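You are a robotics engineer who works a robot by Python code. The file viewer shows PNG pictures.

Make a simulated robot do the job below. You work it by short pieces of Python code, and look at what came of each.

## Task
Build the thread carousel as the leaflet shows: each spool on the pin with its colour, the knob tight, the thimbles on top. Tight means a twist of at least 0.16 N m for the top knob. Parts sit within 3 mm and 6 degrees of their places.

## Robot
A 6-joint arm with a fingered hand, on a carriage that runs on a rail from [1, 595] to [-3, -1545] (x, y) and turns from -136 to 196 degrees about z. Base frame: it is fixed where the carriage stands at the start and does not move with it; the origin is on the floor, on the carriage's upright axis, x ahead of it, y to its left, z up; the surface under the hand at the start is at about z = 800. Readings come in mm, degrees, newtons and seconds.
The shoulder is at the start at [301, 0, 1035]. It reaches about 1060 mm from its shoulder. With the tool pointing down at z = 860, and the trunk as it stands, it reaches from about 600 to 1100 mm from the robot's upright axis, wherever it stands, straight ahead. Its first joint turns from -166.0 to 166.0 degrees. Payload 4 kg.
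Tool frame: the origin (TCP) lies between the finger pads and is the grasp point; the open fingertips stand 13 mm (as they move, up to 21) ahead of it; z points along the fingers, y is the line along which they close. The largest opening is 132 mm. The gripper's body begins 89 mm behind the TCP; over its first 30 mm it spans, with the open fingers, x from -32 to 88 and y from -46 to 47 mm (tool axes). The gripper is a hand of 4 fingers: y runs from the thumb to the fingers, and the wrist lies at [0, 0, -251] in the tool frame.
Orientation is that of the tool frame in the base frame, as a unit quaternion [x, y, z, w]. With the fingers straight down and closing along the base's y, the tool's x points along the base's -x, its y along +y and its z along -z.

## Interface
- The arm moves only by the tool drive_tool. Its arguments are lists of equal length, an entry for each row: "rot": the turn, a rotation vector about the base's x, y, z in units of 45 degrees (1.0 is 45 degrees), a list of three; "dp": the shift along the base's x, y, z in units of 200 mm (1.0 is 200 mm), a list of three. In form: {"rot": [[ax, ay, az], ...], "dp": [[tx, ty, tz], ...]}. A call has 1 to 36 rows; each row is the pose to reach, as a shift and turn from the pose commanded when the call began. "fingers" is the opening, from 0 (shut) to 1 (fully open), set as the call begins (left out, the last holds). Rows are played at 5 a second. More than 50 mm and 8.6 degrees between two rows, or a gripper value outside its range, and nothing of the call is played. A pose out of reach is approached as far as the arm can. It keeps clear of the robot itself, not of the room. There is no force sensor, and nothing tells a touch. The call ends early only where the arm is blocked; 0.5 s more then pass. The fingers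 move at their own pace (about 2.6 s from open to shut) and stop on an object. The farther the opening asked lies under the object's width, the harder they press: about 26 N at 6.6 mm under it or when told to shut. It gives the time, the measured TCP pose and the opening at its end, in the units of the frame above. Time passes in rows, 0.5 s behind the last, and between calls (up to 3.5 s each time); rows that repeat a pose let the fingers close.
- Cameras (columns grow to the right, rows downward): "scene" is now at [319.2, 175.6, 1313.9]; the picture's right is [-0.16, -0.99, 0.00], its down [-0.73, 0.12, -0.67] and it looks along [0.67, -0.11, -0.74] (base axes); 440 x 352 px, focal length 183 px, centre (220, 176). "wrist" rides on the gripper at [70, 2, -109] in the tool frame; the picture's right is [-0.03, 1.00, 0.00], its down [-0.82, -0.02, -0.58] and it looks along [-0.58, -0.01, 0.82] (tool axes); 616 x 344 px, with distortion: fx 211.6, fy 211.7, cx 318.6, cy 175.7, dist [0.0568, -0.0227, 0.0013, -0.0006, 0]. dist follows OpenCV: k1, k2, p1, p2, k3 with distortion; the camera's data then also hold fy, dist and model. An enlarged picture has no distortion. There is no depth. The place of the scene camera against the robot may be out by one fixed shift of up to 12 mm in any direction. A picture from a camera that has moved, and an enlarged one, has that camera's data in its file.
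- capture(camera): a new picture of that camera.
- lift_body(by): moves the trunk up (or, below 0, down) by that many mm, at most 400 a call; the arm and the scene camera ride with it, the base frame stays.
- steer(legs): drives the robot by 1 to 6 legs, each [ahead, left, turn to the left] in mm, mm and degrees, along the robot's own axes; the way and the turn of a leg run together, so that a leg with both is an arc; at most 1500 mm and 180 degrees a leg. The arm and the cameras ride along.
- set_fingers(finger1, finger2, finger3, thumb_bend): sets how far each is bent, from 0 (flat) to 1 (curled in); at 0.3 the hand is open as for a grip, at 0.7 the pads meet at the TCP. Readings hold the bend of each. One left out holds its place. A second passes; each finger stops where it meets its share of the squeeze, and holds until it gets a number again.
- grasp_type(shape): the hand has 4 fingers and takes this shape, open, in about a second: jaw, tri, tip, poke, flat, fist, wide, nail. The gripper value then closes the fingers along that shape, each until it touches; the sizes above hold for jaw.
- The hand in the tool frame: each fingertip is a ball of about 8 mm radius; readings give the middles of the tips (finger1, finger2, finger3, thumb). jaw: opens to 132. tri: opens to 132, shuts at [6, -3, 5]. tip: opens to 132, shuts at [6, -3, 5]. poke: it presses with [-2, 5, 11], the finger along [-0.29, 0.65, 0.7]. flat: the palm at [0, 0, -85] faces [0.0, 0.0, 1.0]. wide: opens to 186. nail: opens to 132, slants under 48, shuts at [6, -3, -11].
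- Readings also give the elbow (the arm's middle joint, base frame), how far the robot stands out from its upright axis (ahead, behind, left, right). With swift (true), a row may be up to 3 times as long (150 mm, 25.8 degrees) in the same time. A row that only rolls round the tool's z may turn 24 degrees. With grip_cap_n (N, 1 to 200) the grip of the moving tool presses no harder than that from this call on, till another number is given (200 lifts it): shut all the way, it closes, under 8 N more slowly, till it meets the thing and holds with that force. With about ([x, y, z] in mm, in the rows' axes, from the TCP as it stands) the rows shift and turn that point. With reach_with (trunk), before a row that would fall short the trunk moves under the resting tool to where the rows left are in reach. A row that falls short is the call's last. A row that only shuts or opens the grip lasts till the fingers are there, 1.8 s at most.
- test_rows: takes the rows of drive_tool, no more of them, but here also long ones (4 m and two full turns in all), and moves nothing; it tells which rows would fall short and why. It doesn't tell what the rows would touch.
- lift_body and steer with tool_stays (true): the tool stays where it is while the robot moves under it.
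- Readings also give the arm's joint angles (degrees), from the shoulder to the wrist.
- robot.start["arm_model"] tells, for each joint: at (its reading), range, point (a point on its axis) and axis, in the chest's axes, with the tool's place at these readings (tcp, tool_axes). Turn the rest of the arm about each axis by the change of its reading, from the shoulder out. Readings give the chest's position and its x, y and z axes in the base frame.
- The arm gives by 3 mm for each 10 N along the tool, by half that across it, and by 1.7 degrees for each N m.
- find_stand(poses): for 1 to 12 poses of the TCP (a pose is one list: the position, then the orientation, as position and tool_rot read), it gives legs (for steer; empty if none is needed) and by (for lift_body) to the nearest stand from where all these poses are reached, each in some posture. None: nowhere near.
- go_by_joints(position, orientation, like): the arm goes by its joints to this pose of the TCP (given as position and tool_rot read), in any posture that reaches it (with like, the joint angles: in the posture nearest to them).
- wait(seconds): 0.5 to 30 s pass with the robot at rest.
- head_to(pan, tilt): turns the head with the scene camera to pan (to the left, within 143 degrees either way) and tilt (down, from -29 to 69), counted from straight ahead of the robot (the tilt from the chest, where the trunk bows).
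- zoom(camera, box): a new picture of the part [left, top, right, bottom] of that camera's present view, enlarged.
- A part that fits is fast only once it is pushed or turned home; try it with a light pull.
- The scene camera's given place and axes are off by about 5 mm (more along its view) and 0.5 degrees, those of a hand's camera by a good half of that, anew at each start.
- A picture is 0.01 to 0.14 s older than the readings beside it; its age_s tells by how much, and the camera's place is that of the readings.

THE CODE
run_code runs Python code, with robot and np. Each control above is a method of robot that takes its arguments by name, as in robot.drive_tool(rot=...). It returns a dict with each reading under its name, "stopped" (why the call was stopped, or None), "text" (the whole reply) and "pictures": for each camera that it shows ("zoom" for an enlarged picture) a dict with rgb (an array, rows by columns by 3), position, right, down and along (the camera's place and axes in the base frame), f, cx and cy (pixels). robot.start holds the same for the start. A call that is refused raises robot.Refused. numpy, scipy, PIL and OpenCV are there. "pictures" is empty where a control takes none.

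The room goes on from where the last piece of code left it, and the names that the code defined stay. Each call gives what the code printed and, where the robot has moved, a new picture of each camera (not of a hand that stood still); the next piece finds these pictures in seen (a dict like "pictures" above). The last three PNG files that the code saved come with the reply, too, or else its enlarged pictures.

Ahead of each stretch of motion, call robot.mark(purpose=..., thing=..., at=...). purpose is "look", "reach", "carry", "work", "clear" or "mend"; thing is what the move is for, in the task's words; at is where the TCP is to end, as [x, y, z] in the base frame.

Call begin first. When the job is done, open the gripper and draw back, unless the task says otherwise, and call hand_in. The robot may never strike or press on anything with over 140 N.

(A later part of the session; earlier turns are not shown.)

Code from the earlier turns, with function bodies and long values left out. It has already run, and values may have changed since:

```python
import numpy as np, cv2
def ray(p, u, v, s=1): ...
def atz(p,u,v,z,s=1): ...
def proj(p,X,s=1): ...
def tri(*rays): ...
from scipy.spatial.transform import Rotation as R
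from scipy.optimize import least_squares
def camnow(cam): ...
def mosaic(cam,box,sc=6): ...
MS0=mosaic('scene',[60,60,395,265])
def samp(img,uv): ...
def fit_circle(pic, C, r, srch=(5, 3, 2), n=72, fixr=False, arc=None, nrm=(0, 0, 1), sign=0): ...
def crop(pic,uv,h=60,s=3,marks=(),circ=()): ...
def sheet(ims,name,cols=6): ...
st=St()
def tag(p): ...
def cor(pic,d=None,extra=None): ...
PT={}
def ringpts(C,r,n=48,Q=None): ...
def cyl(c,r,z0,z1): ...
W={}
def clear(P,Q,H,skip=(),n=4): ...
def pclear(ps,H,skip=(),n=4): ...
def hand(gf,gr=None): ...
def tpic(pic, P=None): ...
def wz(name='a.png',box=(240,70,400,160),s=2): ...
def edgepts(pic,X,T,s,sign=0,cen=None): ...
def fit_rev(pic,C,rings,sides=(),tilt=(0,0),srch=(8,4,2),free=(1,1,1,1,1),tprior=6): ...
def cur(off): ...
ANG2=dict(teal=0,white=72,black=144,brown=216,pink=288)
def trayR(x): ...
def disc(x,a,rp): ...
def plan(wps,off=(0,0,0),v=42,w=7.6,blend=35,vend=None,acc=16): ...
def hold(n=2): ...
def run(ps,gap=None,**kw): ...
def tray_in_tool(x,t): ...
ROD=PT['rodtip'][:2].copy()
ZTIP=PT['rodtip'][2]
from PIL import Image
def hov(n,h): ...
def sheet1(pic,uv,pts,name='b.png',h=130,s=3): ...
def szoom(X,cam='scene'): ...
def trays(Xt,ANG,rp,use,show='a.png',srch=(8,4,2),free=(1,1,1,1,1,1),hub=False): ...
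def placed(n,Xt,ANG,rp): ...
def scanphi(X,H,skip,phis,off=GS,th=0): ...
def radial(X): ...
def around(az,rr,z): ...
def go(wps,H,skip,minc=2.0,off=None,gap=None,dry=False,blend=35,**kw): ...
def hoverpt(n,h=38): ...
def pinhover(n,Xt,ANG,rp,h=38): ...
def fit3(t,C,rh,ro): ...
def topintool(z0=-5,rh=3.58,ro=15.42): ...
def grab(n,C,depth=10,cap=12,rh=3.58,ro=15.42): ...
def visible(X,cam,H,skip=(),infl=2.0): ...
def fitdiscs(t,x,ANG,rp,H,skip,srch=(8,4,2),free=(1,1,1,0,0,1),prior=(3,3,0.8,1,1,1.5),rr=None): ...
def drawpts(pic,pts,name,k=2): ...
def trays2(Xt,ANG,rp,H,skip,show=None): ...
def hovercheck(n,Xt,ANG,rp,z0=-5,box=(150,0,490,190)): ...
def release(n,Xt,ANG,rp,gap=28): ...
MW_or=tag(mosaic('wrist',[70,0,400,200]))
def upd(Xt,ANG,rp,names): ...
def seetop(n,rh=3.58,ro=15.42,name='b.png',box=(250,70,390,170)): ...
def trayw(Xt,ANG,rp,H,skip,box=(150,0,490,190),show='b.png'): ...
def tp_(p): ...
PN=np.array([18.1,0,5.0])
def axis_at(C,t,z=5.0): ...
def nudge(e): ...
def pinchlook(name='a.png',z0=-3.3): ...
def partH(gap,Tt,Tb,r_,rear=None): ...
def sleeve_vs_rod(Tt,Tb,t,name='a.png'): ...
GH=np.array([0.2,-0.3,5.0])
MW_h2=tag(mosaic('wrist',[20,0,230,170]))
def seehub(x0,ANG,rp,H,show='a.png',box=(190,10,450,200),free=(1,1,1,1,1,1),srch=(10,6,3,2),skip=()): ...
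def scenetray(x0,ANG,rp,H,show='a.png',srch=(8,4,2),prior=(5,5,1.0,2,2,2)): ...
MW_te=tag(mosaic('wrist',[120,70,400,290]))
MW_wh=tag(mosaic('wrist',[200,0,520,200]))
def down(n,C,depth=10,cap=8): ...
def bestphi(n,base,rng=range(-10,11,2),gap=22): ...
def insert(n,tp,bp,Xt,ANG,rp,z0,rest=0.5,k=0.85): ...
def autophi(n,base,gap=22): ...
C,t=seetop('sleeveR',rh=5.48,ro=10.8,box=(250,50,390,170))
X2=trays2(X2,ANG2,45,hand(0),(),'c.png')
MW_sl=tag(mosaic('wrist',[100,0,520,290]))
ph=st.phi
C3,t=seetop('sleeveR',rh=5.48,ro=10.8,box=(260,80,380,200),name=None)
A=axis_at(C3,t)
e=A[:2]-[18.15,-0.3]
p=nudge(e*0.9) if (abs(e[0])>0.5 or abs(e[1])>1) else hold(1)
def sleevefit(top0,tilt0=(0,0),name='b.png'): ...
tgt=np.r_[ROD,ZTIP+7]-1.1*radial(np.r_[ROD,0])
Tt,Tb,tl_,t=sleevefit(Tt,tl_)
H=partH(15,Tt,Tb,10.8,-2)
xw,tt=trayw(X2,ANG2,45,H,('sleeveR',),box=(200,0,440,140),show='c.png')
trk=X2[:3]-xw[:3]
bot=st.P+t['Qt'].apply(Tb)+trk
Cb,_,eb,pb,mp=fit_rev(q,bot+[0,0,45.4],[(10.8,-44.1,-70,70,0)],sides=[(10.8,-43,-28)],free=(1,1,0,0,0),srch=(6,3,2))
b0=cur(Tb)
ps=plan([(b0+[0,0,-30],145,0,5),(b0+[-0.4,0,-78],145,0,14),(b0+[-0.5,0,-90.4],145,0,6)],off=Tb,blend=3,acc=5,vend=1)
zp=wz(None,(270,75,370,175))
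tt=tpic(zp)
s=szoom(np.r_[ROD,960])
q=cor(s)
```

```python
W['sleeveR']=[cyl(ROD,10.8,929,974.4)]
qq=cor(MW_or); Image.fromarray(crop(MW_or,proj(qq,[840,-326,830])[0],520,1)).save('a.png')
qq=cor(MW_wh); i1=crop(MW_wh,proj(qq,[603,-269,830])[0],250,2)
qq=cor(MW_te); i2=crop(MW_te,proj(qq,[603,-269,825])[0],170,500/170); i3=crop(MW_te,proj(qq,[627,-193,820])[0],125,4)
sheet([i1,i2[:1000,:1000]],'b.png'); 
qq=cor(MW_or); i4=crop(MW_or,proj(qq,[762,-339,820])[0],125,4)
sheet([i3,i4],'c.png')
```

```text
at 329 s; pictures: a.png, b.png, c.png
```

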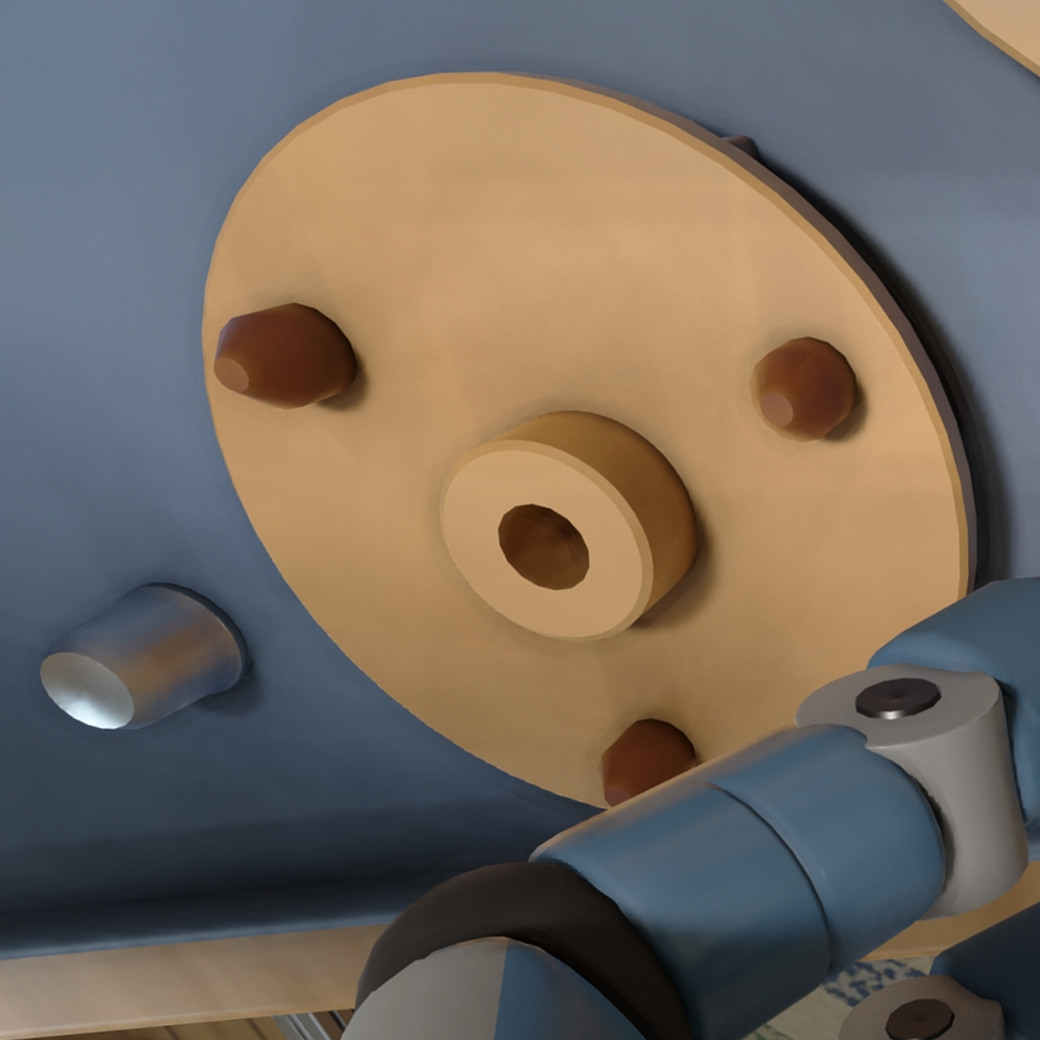

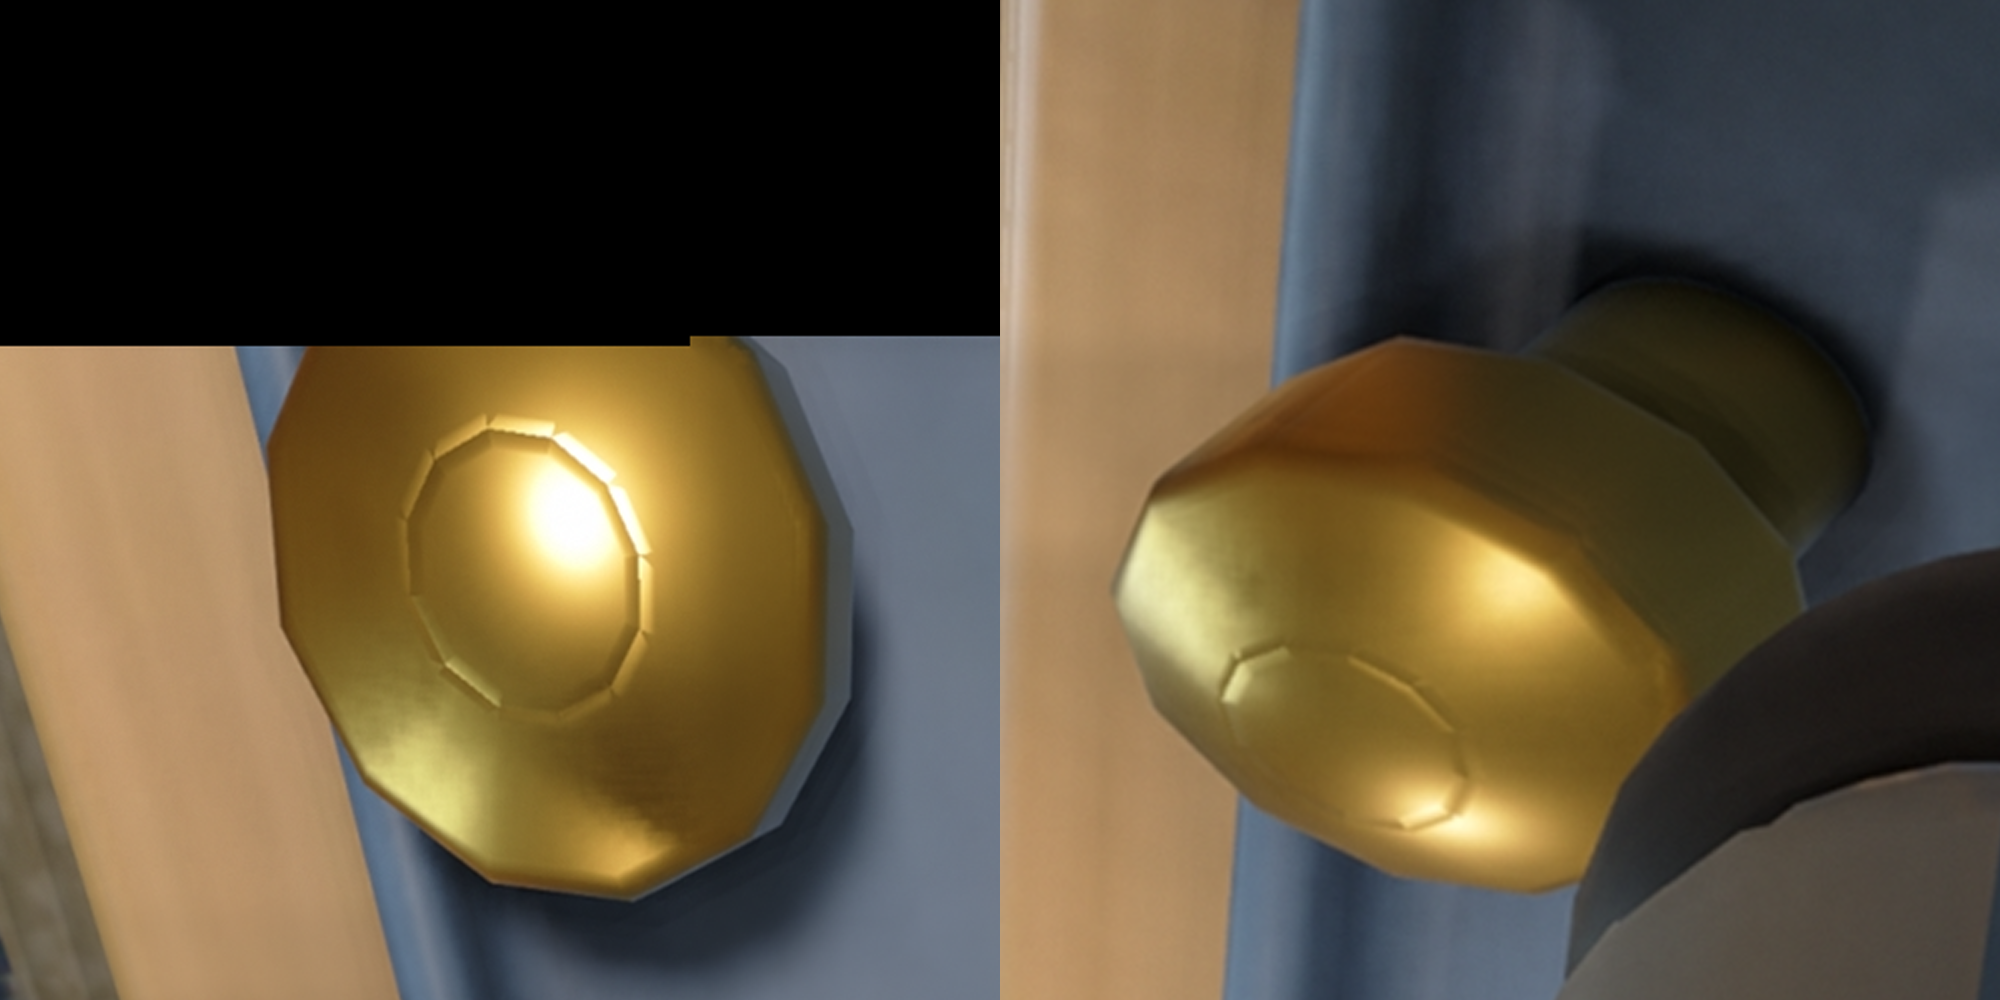

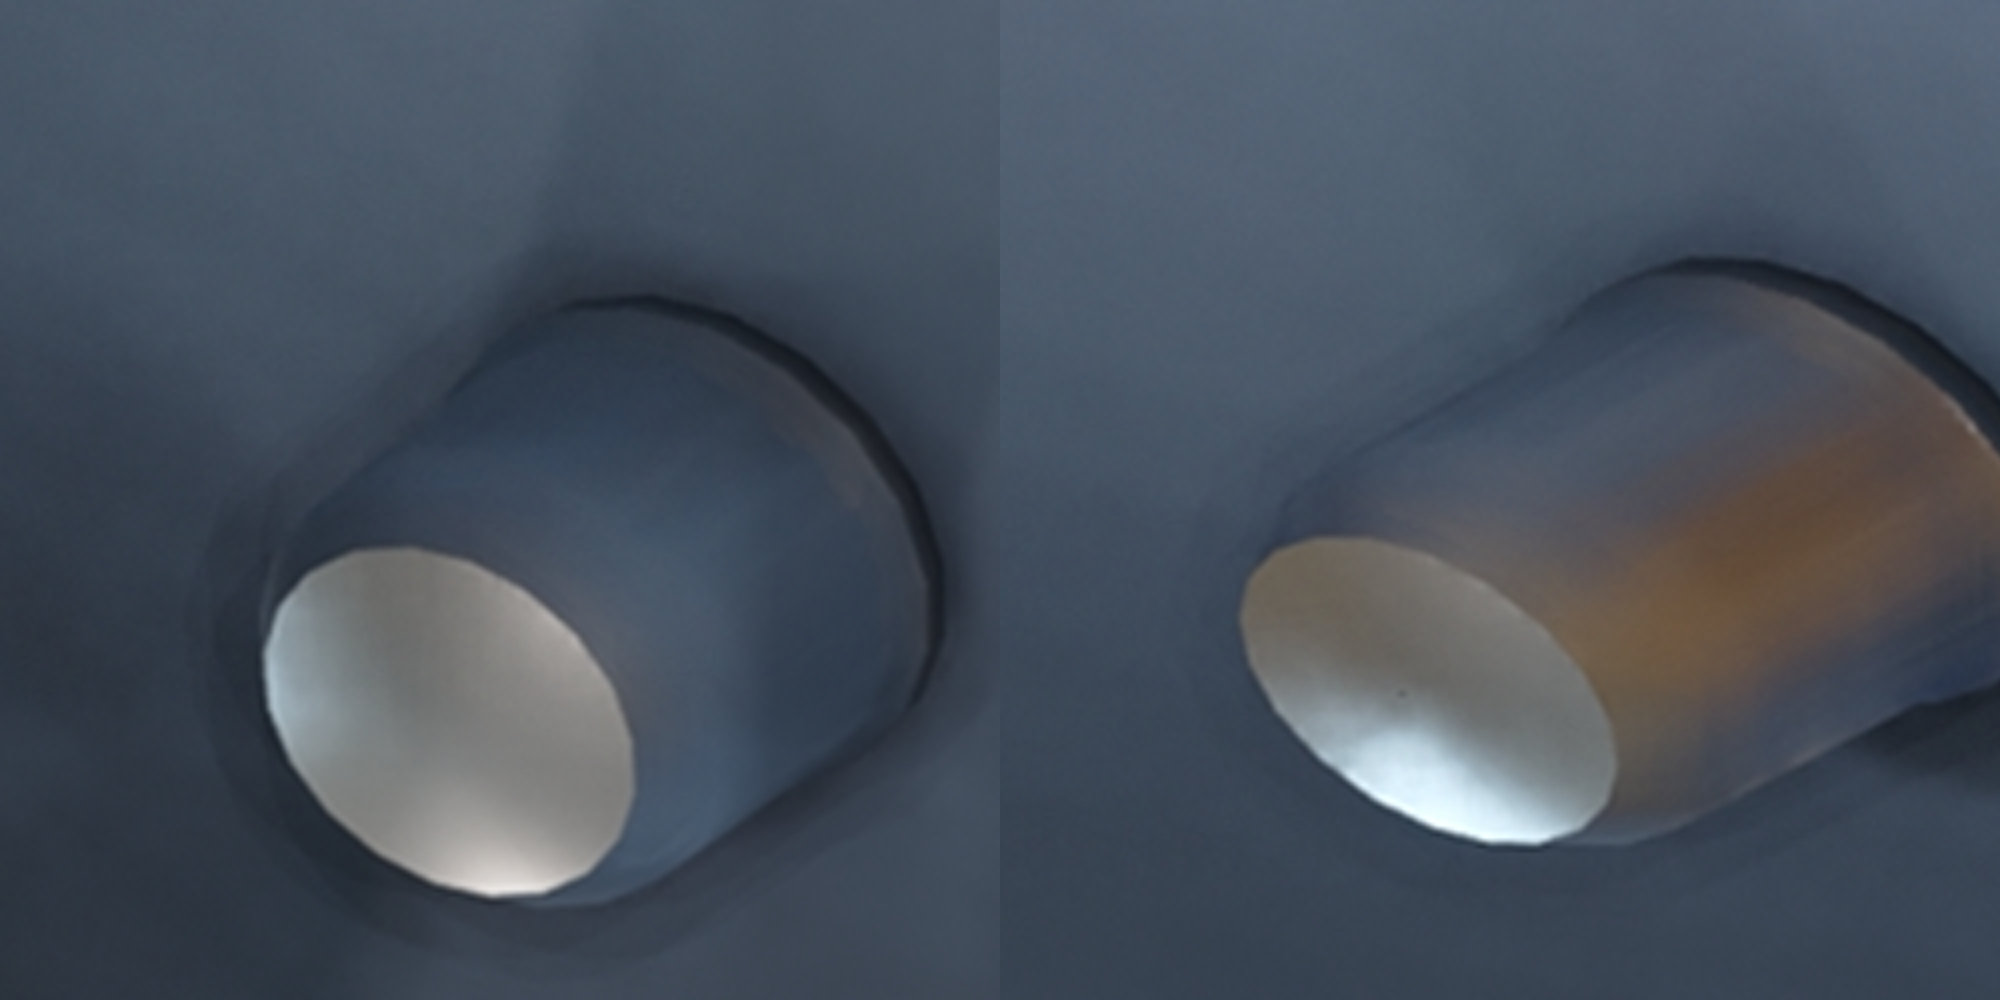

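```python
def anchor(pic,C,r,sign=1,srch=(20,10,4,2)):
    """shift the picture's camera so that this known circle lies at C"""
    q=cor(pic); c,rr,e,p=fit_circle(q,C,r,srch=srch,sign=sign); c=q['position']+(c-q['position'])*r/rr
    print('anchor shift',(np.array(C)-c).round(2),round(e,2)); q['position']=q['position']+np.r_[(np.array(C)-c)[:2],(np.array(C)-c)[2]*0.5]
    c,rr,e,p=fit_circle(q,C,r,srch=(4,2),sign=sign); q['position']=q['position']+(np.array(C)-c); return q
qa=anchor(MW_or,PT['hub3'],5.48); qb=anchor(MW_h2,PT['hub3'],5.48)
u0=proj(cor(MW_or),[840,-326,830])[0].astype(int)-520
print('plate',fit_circle(qa,PT['hub3']-[0,0,16],49,srch=(20,8,3,2))[:3])
ims=[]
for uv in[(232,374),(776,410)]:
    o,d=ray(qa,u0[0]+uv[0],u0[1]+uv[1])
    pts=np.array([o+d*(z-o[2])/d[2] for z in np.arange(836,848,2)])
    print(np.c_[pts,np.hypot(*(pts-PT['hub3'])[:,:2].T),np.degrees(np.arctan2(*(pts-PT['hub3'])[:,1::-1].T))].round(2))
    ims.append(crop(MW_h2,proj(qb,pts[3])[0],100,3,[proj(qb,pts)]))
sheet(ims,'a.png')
```

```text
anchor shift [ 0.71  0.23 -0.1 ] 0.19
anchor shift [-0.23  0.89 -1.35] 0.22
plate (array([ 851.2558133 , -325.86160879,  827.31734615]), np.float64(49.595592408328585), 0.2613313909685705)
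[[ 817.53 -302.99  836.     40.37  145.07]
 [ 819.13 -302.76  838.     39.2   143.46]
 [ 820.73 -302.53  840.     38.07  141.76]
 [ 822.33 -302.3   842.     36.97  139.94]
 [ 823.93 -302.08  844.     35.91  138.02]
 [ 825.53 -301.85  846.     34.9   135.99]]
[[ 882.77 -314.74  836.     34.09   19.46]
 [ 883.58 -314.37  838.     34.98   19.58]
 [ 884.4  -314.    840.     35.88   19.7 ]
 [ 885.22 -313.64  842.     36.77   19.8 ]
 [ 886.04 -313.27  844.     37.67   19.91]
 [ 886.86 -312.9   846.     38.57   20.01]]
at 329 s; pictures: a.png
```

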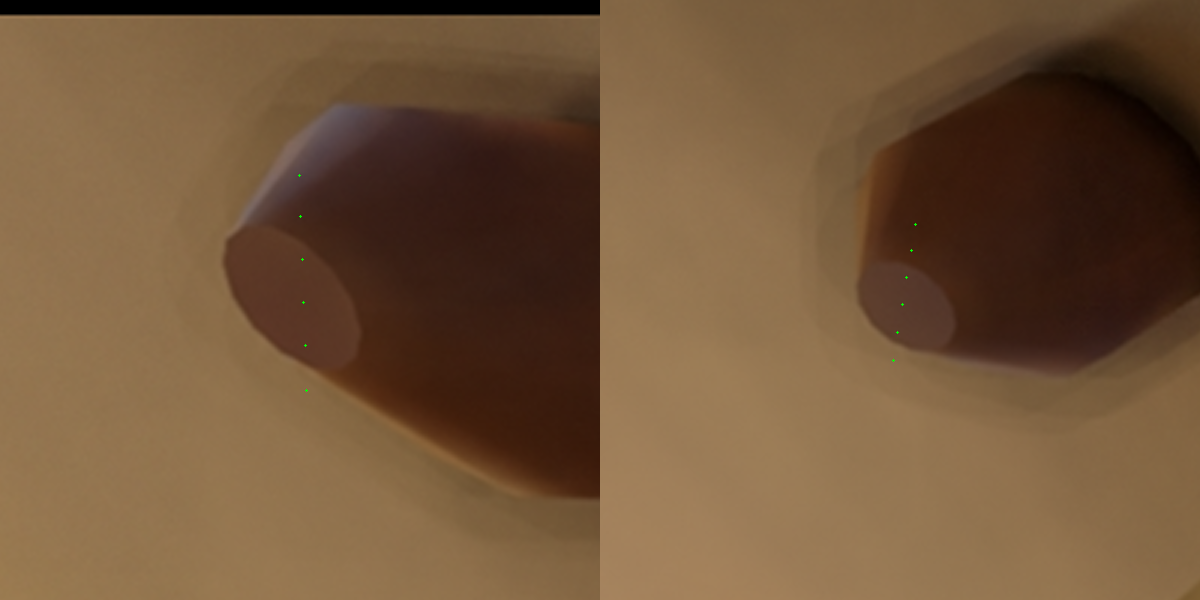

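```python
qte=anchor(MW_te,np.array([721.7,-158.7,849.3]),3.58); qwh=anchor(MW_wh,np.array([633.5,-346,849.2]),3.58); qsl=anchor(MW_sl,np.array([721.7,-271.9,853.3]),5.48)
# top faces of the thimbles
def topface(q,C,r,srch=(25,12,5,2)):
    c,rr,e,p=fit_circle(q,C,r,srch=srch); return c,rr,e,ray(q,*proj(q,c)[0])
ut=proj(cor(MW_te),[627,-193,820])[0].astype(int)-125; c0_=atz(qte,ut[0]+450/4,ut[1]+720/4,828)
uo=proj(cor(MW_or),[762,-339,820])[0].astype(int)-125; c1_=atz(qa,uo[0]+428/4,uo[1]+690/4,828)
A0=topface(qte,c0_,6,(8,4,2)); A1=topface(qa,c1_,6,(8,4,2)); print(A0[:3],A1[:3])
qs=cor(MS0); ims=[]
for c_ in(c0_,c1_,PT['th2']):
    ims.append(crop(MS0,proj(qs,c_-[0,0,8])[0],30,8,[proj(qs,ringpts(c_,6,16))]))
for q_,c_ in((qsl,c1_),(qte,c1_),(qwh,c1_)):
    ims.append(crop(q_,proj(q_,c_-[0,0,8])[0],80,3,[proj(q_,ringpts(c_,6,16))]))
sheet(ims,'a.png',cols=3)
```

```text
anchor shift [ 0.43  0.47 -1.64] 0.11
anchor shift [-0.32 -0.26 -1.61] 0.11
anchor shift [ 1.06  0.22 -0.61] 0.21
(array([ 630.05103514, -196.39011585,  828.        ]), np.float64(6.153310890176497), 0.11979682306955017) (array([ 763.47798155, -342.97077364,  828.        ]), np.float64(6.165472369232706), 0.12289016391028477)
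at 329 s; pictures: a.png
```

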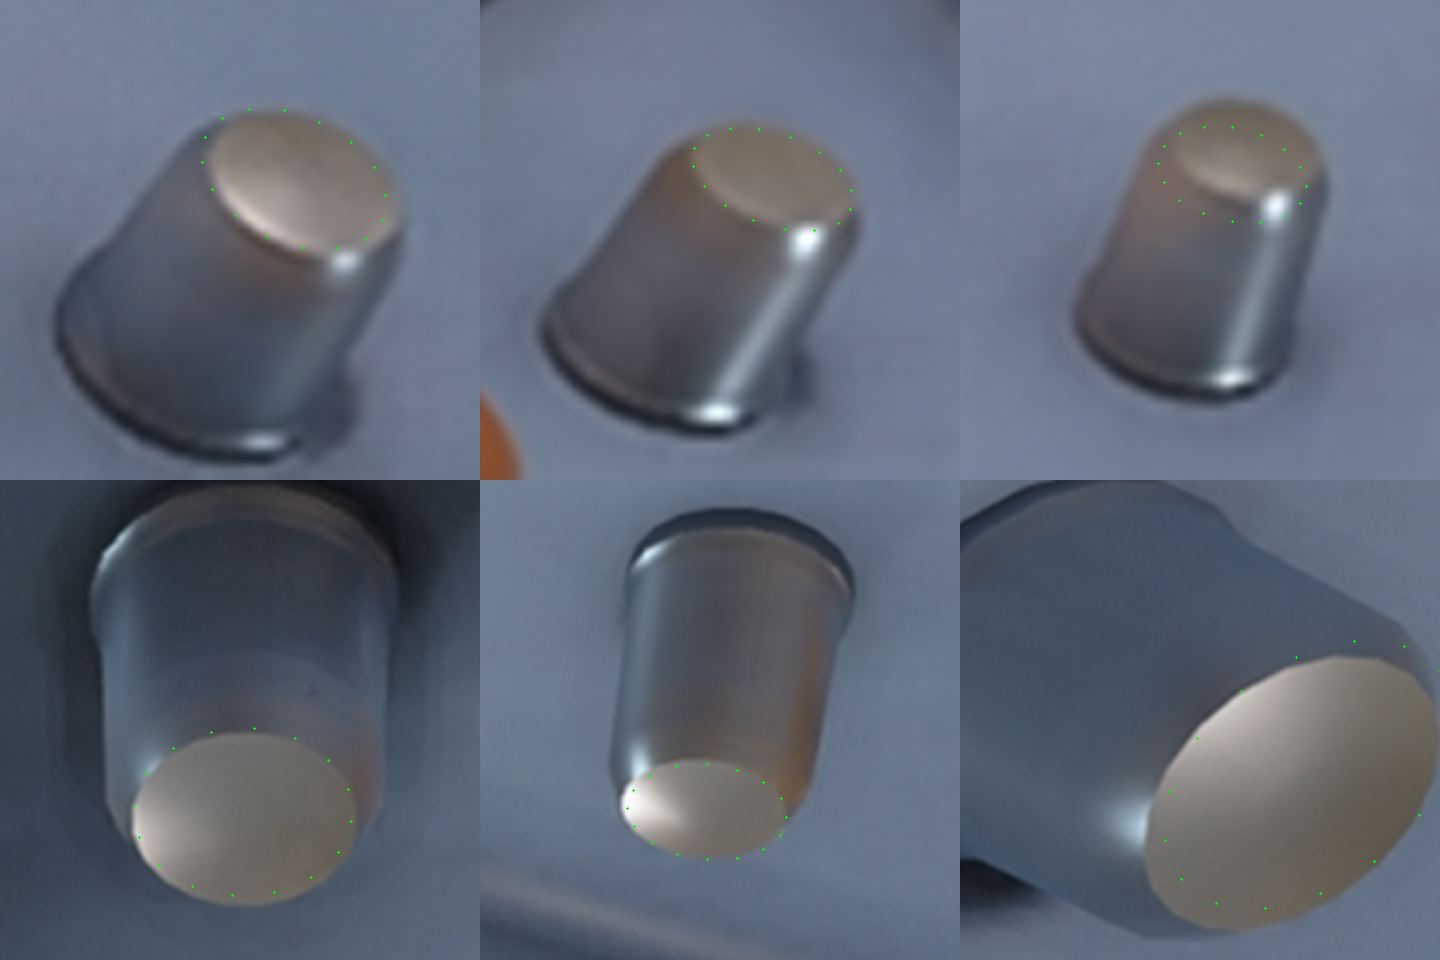

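```python
def trifit(views,C,r,srch=(6,3,2)):
    rs=[topface(q_,C,r,srch) for q_ in views]; X,e=tri(*[a[3] for a in rs])
    print(X.round(2),e,[round(topface(q_,X,r,(3,2))[1],2) for q_ in views]); return X
PT['th1']=trifit([qa,qsl,qte,qwh,qs],c1_,6.15); PT['th0']=trifit([qte,qs],c0_,6.15)
c2_=atz(qs,*(proj(qs,PT['th2']-[0,0,8])[0].astype(int)-30+np.array([288,150])/8),PT['th1'][2]); PT['th2']=topface(qs,c2_,6.15,(3,2))[0]; print(PT['th2'])
def rect2(q,C,w=50,h=(-40,15),s=12):
    d=np.array(C)-q['position']; d[2]=0; d/=np.linalg.norm(d); e=np.cross(d,[0,0,1])
    U,V=np.meshgrid(np.arange(-w/2,w/2,1/s),np.arange(h[1],h[0],-1/s))
    X=np.array(C)+U[...,None]*e+V[...,None]*np.array([0,0,1.])
    uv=proj(q,X.reshape(-1,3)).reshape(*U.shape,2).astype(np.float32)
    im=cv2.remap(q['rgb'],uv[...,0],uv[...,1],cv2.INTER_CUBIC)
    for u in np.arange(-20,21,5):
        for v in np.arange(-60,21,5): cv2.circle(im,(int((u+w/2)*s),int((h[1]-v)*s)),1,(0,255,0),-1)
    return im
uk=proj(cor(MW_te),[603,-269,825])[0].astype(int)-170; r1=ray(qte,uk[0]+348/(500/170),uk[1]+735/(500/170))
uw=proj(cor(MW_wh),[603,-269,830])[0].astype(int)-250; r2=ray(qwh,uw[0]+524/2,uw[1]+570/2)
Ck,e=tri(r1,r2); print('knob top',Ck,e)
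sheet([rect2(qte,PT['th1'],w=30,h=(-35,10)),rect2(qte,Ck,h=(-55,25)),rect2(qs,Ck,h=(-55,25))],'a.png')
```

```text
[ 763.44 -343.31  827.88] [0.31, 0.39, 0.35, 0.63, 0.36] [np.float64(6.17), np.float64(6.22), np.float64(6.16), np.float64(6.14), np.float64(6.24)]
[ 629.86 -196.81  827.64] [0.19, 0.19] [np.float64(6.17), np.float64(6.26)]
[ 828.69487888 -163.96760853  827.88179057]
knob top [ 605.48909733 -272.19314935  840.57156306] [0.22, 0.22]
at 329 s; pictures: a.png
```

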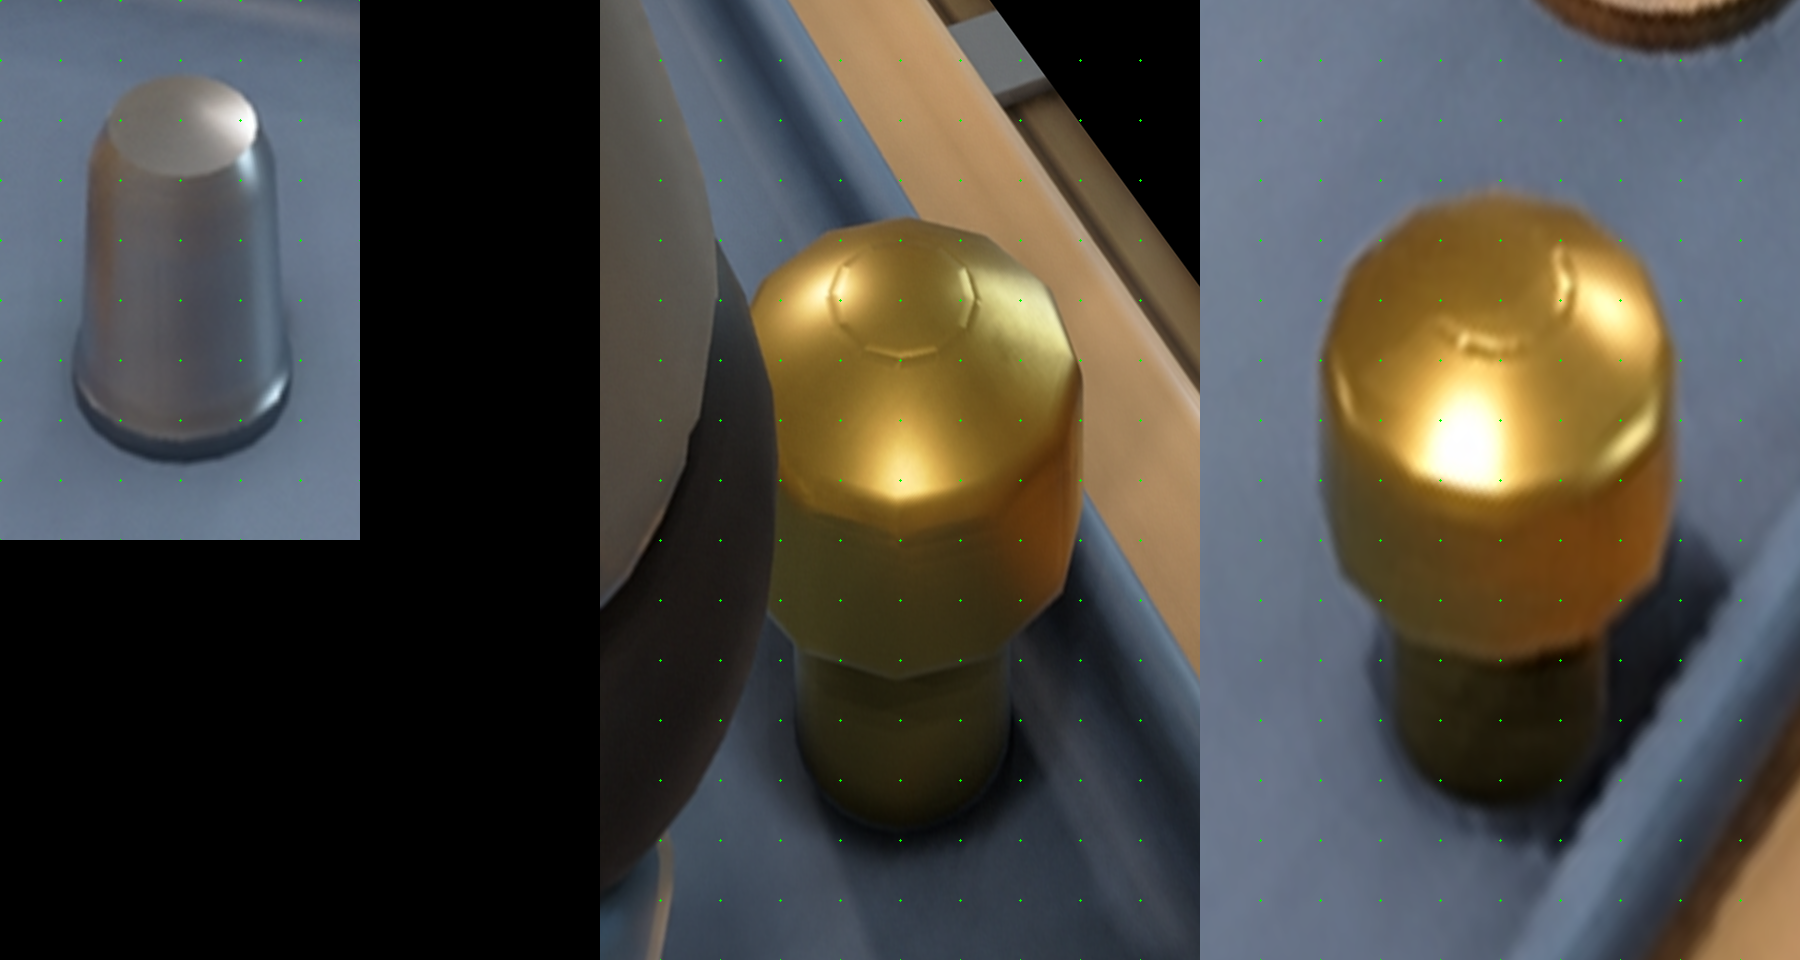

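```python
PT['knob']=Ck.copy(); W['knob']=[cyl(Ck,15.1,823,838),cyl(Ck,8.8,807.7,841.5)]
for n in('th0','th1','th2'): W[n]=[cyl(PT[n],9.1,807.7,810),cyl(PT[n],8.2,807.7,828)]
X3=np.r_[PT['hub3'][:2],827.3,0,0,19.85]; ANG3={'p0':0,'p1':120,'p2':240}
def pegs(X):
    for n,an in ANG3.items():
        c=disc(X,an,36.9); W['peg_'+n]=[cyl(c,5.4,c[2],c[2]+8),cyl(c,3.8,c[2],c[2]+11.5),cyl(c,2.2,c[2],c[2]+14.8)]
pegs(X3); W['hub3plate']=[cyl(X3,50.2,821.3,827.3)]
for g in(0,10): print(g,[(a,b,d) for a,b,c,d in scanphi(X3[:3]+[0,0,8.5],hand(g),('hub3','hub3plate'),range(60,150,5),off=GH)])
p=camnow('scene'); sheet([crop(MS0,proj(cor(MS0),X)[0],100,4.5) for X in([1050,250,930],[1020,500,870])],'a.png')
z=wz('b.png',box=(470,130,616,290),s=1)
```

```text
0 [(60, 0.9, 'peg_p0'), (65, 0.2, 'peg_p0'), (70, -0.2, 'peg_p0'), (75, 0.1, 'peg_p0'), (80, 1.0, 'peg_p0'), (85, 0.5, 'peg_p1'), (90, 0.2, 'peg_p1'), (95, 0.4, 'peg_p1'), (100, 1.2, 'peg_p1'), (105, 1.9, 'peg_p1'), (110, 2.0, 'peg_p2'), (115, 1.5, 'peg_p2'), (120, 0.9, 'peg_p2'), (125, 0.2, 'peg_p2'), (130, -0.0, 'peg_p2'), (135, 0.4, 'peg_p2'), (140, 0.9, 'peg_p0'), (145, -0.0, 'peg_p0')]
10 [(60, -0.7, 'peg_p0'), (65, -1.5, 'peg_p0'), (70, -2.2, 'peg_p0'), (75, -2.1, 'peg_p0'), (80, -1.3, 'peg_p0'), (85, -1.7, 'peg_p1'), (90, -1.9, 'peg_p1'), (95, -1.3, 'peg_p1'), (100, -0.5, 'peg_p1'), (105, 0.1, 'peg_p1'), (110, 0.5, 'peg_p2'), (115, -0.2, 'peg_p2'), (120, -0.9, 'peg_p2'), (125, -1.6, 'peg_p2'), (130, -2.1, 'peg_p2'), (135, -1.8, 'peg_p2'), (140, -1.3, 'peg_p0'), (145, -2.3, 'peg_p0')]
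at 329 s; pictures: a.png, b.png
```

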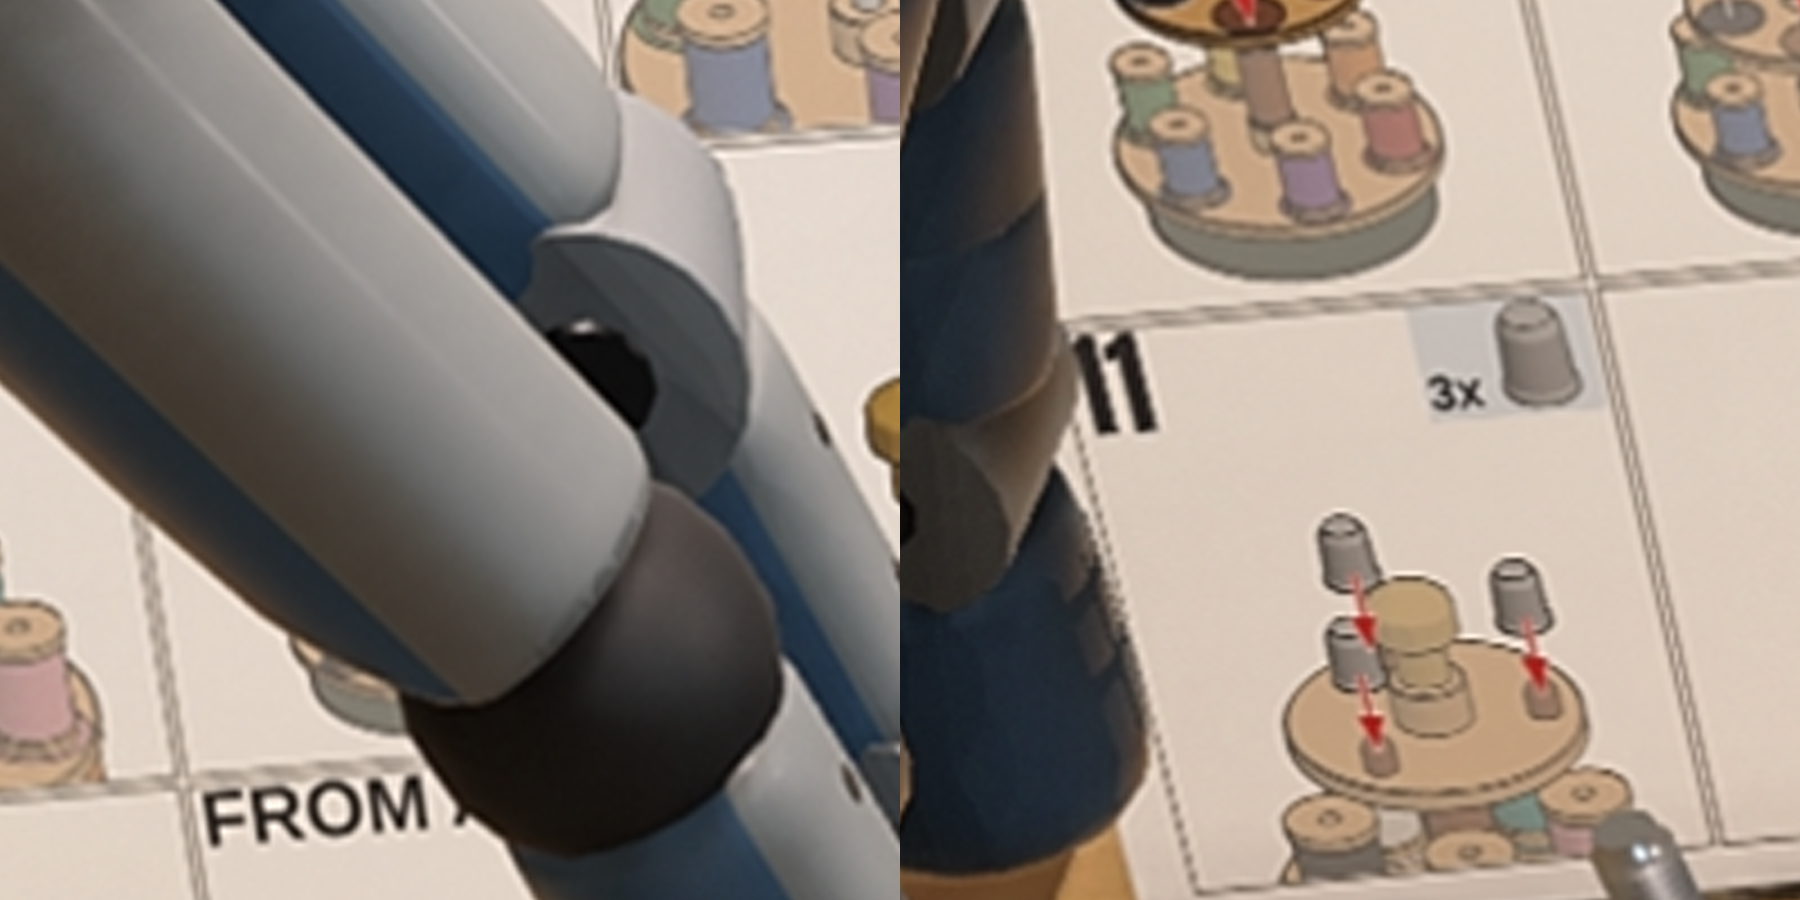

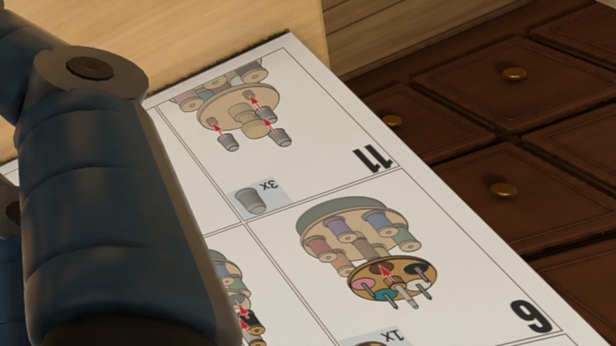

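```python
robot.mark(purpose='clear',thing='second sleeve',at=(st.P+[40,-30,30]).round(1).tolist())
r=run(hold(1),gap=29); assert r['finger_gap']>26
robot.mark(purpose='reach',thing='top tray',at=[850.6,-326.1,841])
c0=cur(GH); f=np.radians(st.phi+180); back=np.array([np.cos(f),np.sin(f),0])
wps=[(c0+[0,0,26],145,0,12),(c0+55*back+[0,0,32],144,0,28),(around(300,200,985),135,0),(hoverpt('hub3',85),111,0,42),(hoverpt('hub3',36),109,0,22)]
r=go(wps,hand(29),(),off=GH,minc=1)
def top_model(x,front=None):
    Q=trayR(x); out=[]
    def ring(c,r_,n):
        a=np.linspace(0,2*np.pi,n,endpoint=False); out.append((x[:3]+Q.apply(np.array(c)+r_*np.stack([np.cos(a),np.sin(a),0*a],1)),Q.apply(np.stack([-np.sin(a),np.cos(a),0*a],1))))
    ring([0,0,16.05],5.48,48); ring([0,0,-0.9],RP3,96)
    for an in ANG3.values(): ring([36.9*np.cos(np.radians(an)),36.9*np.sin(np.radians(an)),14.8],RT3,16)
    return np.vstack([o[0] for o in out]),np.vstack([o[1] for o in out])
RP3=50.1; RT3=1.85
zp=tag(mosaic('wrist',[230,40,410,190])); t=tpic(zp); d=t['position']-cor(zp)['position']
ch,r_,e_,p_=fit_circle(t,np.r_[PT['hub3'][:2]+d[:2],842.8],5.48,srch=(20,10,4,2),sign=1); print(ch,r_,e_)
xt=np.r_[ch-[0,0,16.05],0,0,19.85]
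drawpts(zp,proj(t,top_model(xt)[0]),'a.png',1.3)
```

```text
t 330.1 P [747.6 346.9 972.2] errP [ 0.93 -0.73  0.8 ] errR [ 0.07 -0.14 -0.38] gap 30.2 stop None q [-37.9, 27.0, 0.0, 96.0, -0.1, 56.9, -16.8] chest [300.3, -1.2, 1034.0]
   tips [[16.8, 21.9, 5.4], [-18.0, 20.6, 4.6], [-17.7, -21.9, 5.1], [18.1, -21.8, 5.0]] bend [0.62, 0.62, 0.62, 0.61]
22 rows; end q [ 31.  41.  85.   0.  54. -50.] margins [126.  77.  46. 164.  53. 121.] max step 4.4
[(1.8, 'f1', 'sleeveR', 0), (4.2, 'th', 'sleeveR', 0), (6.2, 'f2', 'teal', 0), (6.2, 'f3', 'pink', 0), (7.7, 'f1', 'rod', 0)]
t 335.0 P [ 849.9 -326.   886.8] errP [ 0.05 -0.48  2.48] errR [ 0.19 -0.13 -0.2 ] gap 30.2 stop None q [30.7, 41.5, 0.0, 84.5, 0.3, 53.9, -49.8] chest [300.3, -1.2, 1034.0]
   tips [[16.8, 21.9, 5.4], [-18.0, 21.6, 4.6], [-17.7, -21.9, 5.1], [18.1, -21.8, 5.0]] bend [0.61, 0.62, 0.61, 0.61]
[ 849.18949305 -326.70474349  842.8       ] 5.475149184076629 0.1985024738731732
at 335 s; pictures: scene, wrist, a.png
```

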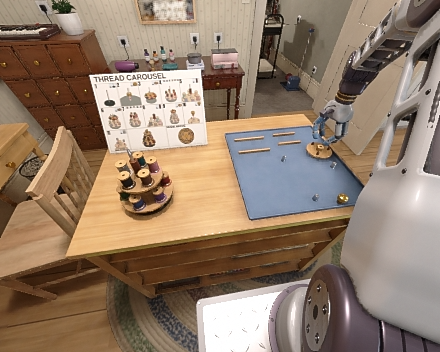

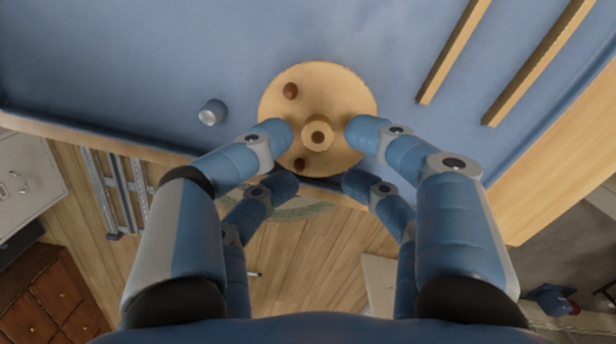

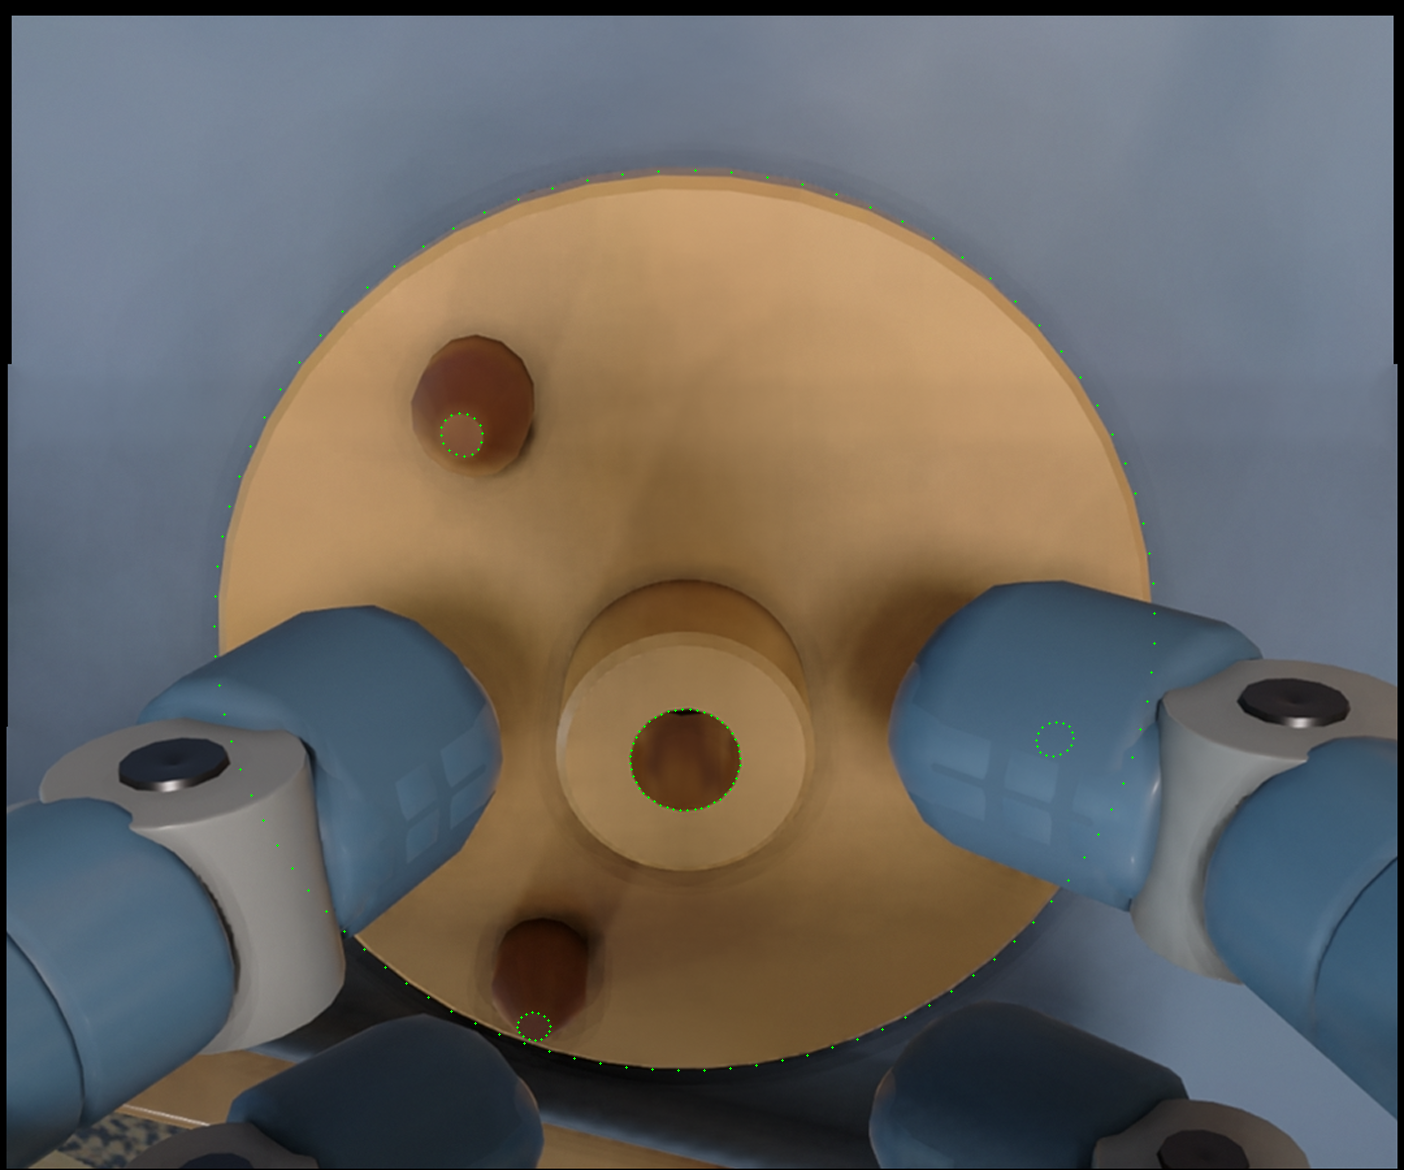

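```python
RP3=49.7
def fittop(t,x,H,srch=(8,4,2),free=(1,1,1,1,1,1),prior=(5,5,3,3,3,20),skip=None,margin=25):
    x=np.array(x,float); x0=x.copy(); free=np.array(free,bool); X=top_model(x)[0]
    vis=visible(X+[0,0,1.2],t['position'],H,skip=tuple(W) if skip is None else skip,infl=1.5); uv=proj(t,X); hh,ww=t['rgb'].shape[:2]
    vis&=(uv[:,0]>margin)&(uv[:,0]<ww-margin)&(uv[:,1]>margin)&(uv[:,1]<hh-margin)
    if t['cam']=='wrist': vis[:48]=True
    wt=np.r_[np.ones(48),0.7*np.ones(96),1.3*np.ones(48)][vis]
    for s in srch:
        X,T=top_model(x); pts,N,ok=edgepts(t,X[vis],T[vis],s)
        def res(y):
            xx=x.copy(); xx[free]=y; return np.r_[(((proj(t,top_model(xx)[0][vis])-pts)*N).sum(1)*wt)[ok],((xx-x0)/np.array(prior))[free]]
        so=least_squares(res,x[free],loss='cauchy',f_scale=0.6 if s<5 else 2); x[free]=so.x
    return x,round(float(np.median(np.abs(so.fun))),2),proj(t,top_model(x)[0][vis])
def findyaw(t,x,H,rng=25):
    img=cv2.GaussianBlur(t['rgb'].astype(np.float32),(0,0),2); best=[]
    for dy in np.arange(-rng,rng,0.5):
        xx=np.r_[x[:5],x[5]+dy]; P=np.vstack([ringpts(disc(xx,an,36.9)+[0,0,h],r_,10) for an in ANG3.values() for h,r_ in((14.8,1.2),(8,3.5))])
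        c=samp(img,proj(t,P)); red=(c[:,0]-c[:,1])/(c.sum(1)+1); best.append((np.clip(red-0.15,0,0.08).sum(),xx[5]))
    b=np.array(best); return b[b[:,0]>b[:,0].max()*0.93,1].mean()
def seetoptray(x0,H,show='a.png',yaw=True,srch=(10,6,3,2)):
    zp=tag(mosaic('wrist',[215,25,425,205],sc=5)); t=tpic(zp); x0=np.array(x0,float)
    if yaw: x0[5]=findyaw(t,x0,H)
    x,e,mp=fittop(t,x0,H,srch=srch); it=tray_in_tool(x,t)
    print('tray',x.round(2),e,'hub mid in tool',(it[0]+it[1].apply([0,0,8])).round(2),'plate z',it[0][2].round(2))
    if show: drawpts(zp,mp,show,1)
    return x,t,it
Ch=xt[:3]-0.2*radial(xt)
r=run(plan([(Ch+[0,0,32],109,0,14),(Ch+[0,0,8.3],109,0,8)],off=GH,blend=5,acc=7),gap=9)
xt,t,it=seetoptray(np.r_[Ch,0,0,19.85],hand(9),yaw=False,show='b.png')
m_=it[0]+it[1].apply([0,0,8]); assert np.hypot(m_[0],m_[1])<2.2
robot.mark(purpose='carry',thing='top tray',at=[732.3,359.1,996])
dz=np.clip(it[0][2]-13.4,-1.5,1.5)
r=run([(st.P-[0,0,dz],st.Q,st.phi,st.th,st.tl)]*8,gap=0,grip_cap_n=24)
r=run(plan([(cur(GH)+[0,0,12],109,0,5)],off=GH,acc=4))
xt2,t,it2=seetoptray(np.r_[cur([0.3,0,13.2]),0,0,20],hand(-8))
```

```text
t 336.7 P [ 850.8 -326.5  840.2] errP [1.43 0.19 0.15] errR [ 0.19 -0.13 -0.2 ] gap 9.0 stop None q [30.8, 45.0, 0.0, 85.6, 0.3, 49.4, -49.9] chest [300.3, -1.2, 1034.0]
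   tips [[18.4, 12.4, 4.8], [-18.3, 11.7, 5.5], [-17.5, -12.5, 4.8], [17.8, -13.6, 5.1]] bend [0.68, 0.68, 0.68, 0.67]
tray [ 847.48 -326.29  826.92    0.32    0.16   19.84] 0.25 hub mid in tool [ 0.94 -1.65  5.13] plate z 13.13
t 338.6 P [ 850.9 -326.7  840.3] errP [ 1.53 -0.01 -0.02] errR [ 0.19 -0.13 -0.2 ] gap 0.0 stop None q [30.8, 45.0, 0.0, 85.6, 0.3, 49.4, -49.9] chest [300.4, -1.2, 1034.0]
   tips [[18.1, 3.1, 3.6], [-18.3, 2.9, 4.4], [-18.1, -2.8, 2.8], [19.6, -4.0, 3.4]] bend [0.73, 0.72, 0.73, 0.72]
t 339.7 P [ 850.3 -327.8  853.8] errP [ 0.93 -1.11  1.48] errR [ 0.19 -0.13 -0.2 ] gap 0.0 stop None q [30.8, 43.9, 0.0, 85.4, 0.3, 50.6, -49.9] chest [300.4, -1.2, 1034.0]
   tips [[18.1, 3.1, 3.6], [-18.3, 2.9, 4.4], [-18.1, -2.8, 2.8], [19.6, -4.0, 3.4]] bend [0.73, 0.72, 0.73, 0.72]
tray [ 849.32 -326.03  840.65    0.11    0.4     0.3 ] 0.15 hub mid in tool [0.6  0.21 3.68] plate z 11.68
at 340 s; pictures: scene, wrist, b.png, a.png
```

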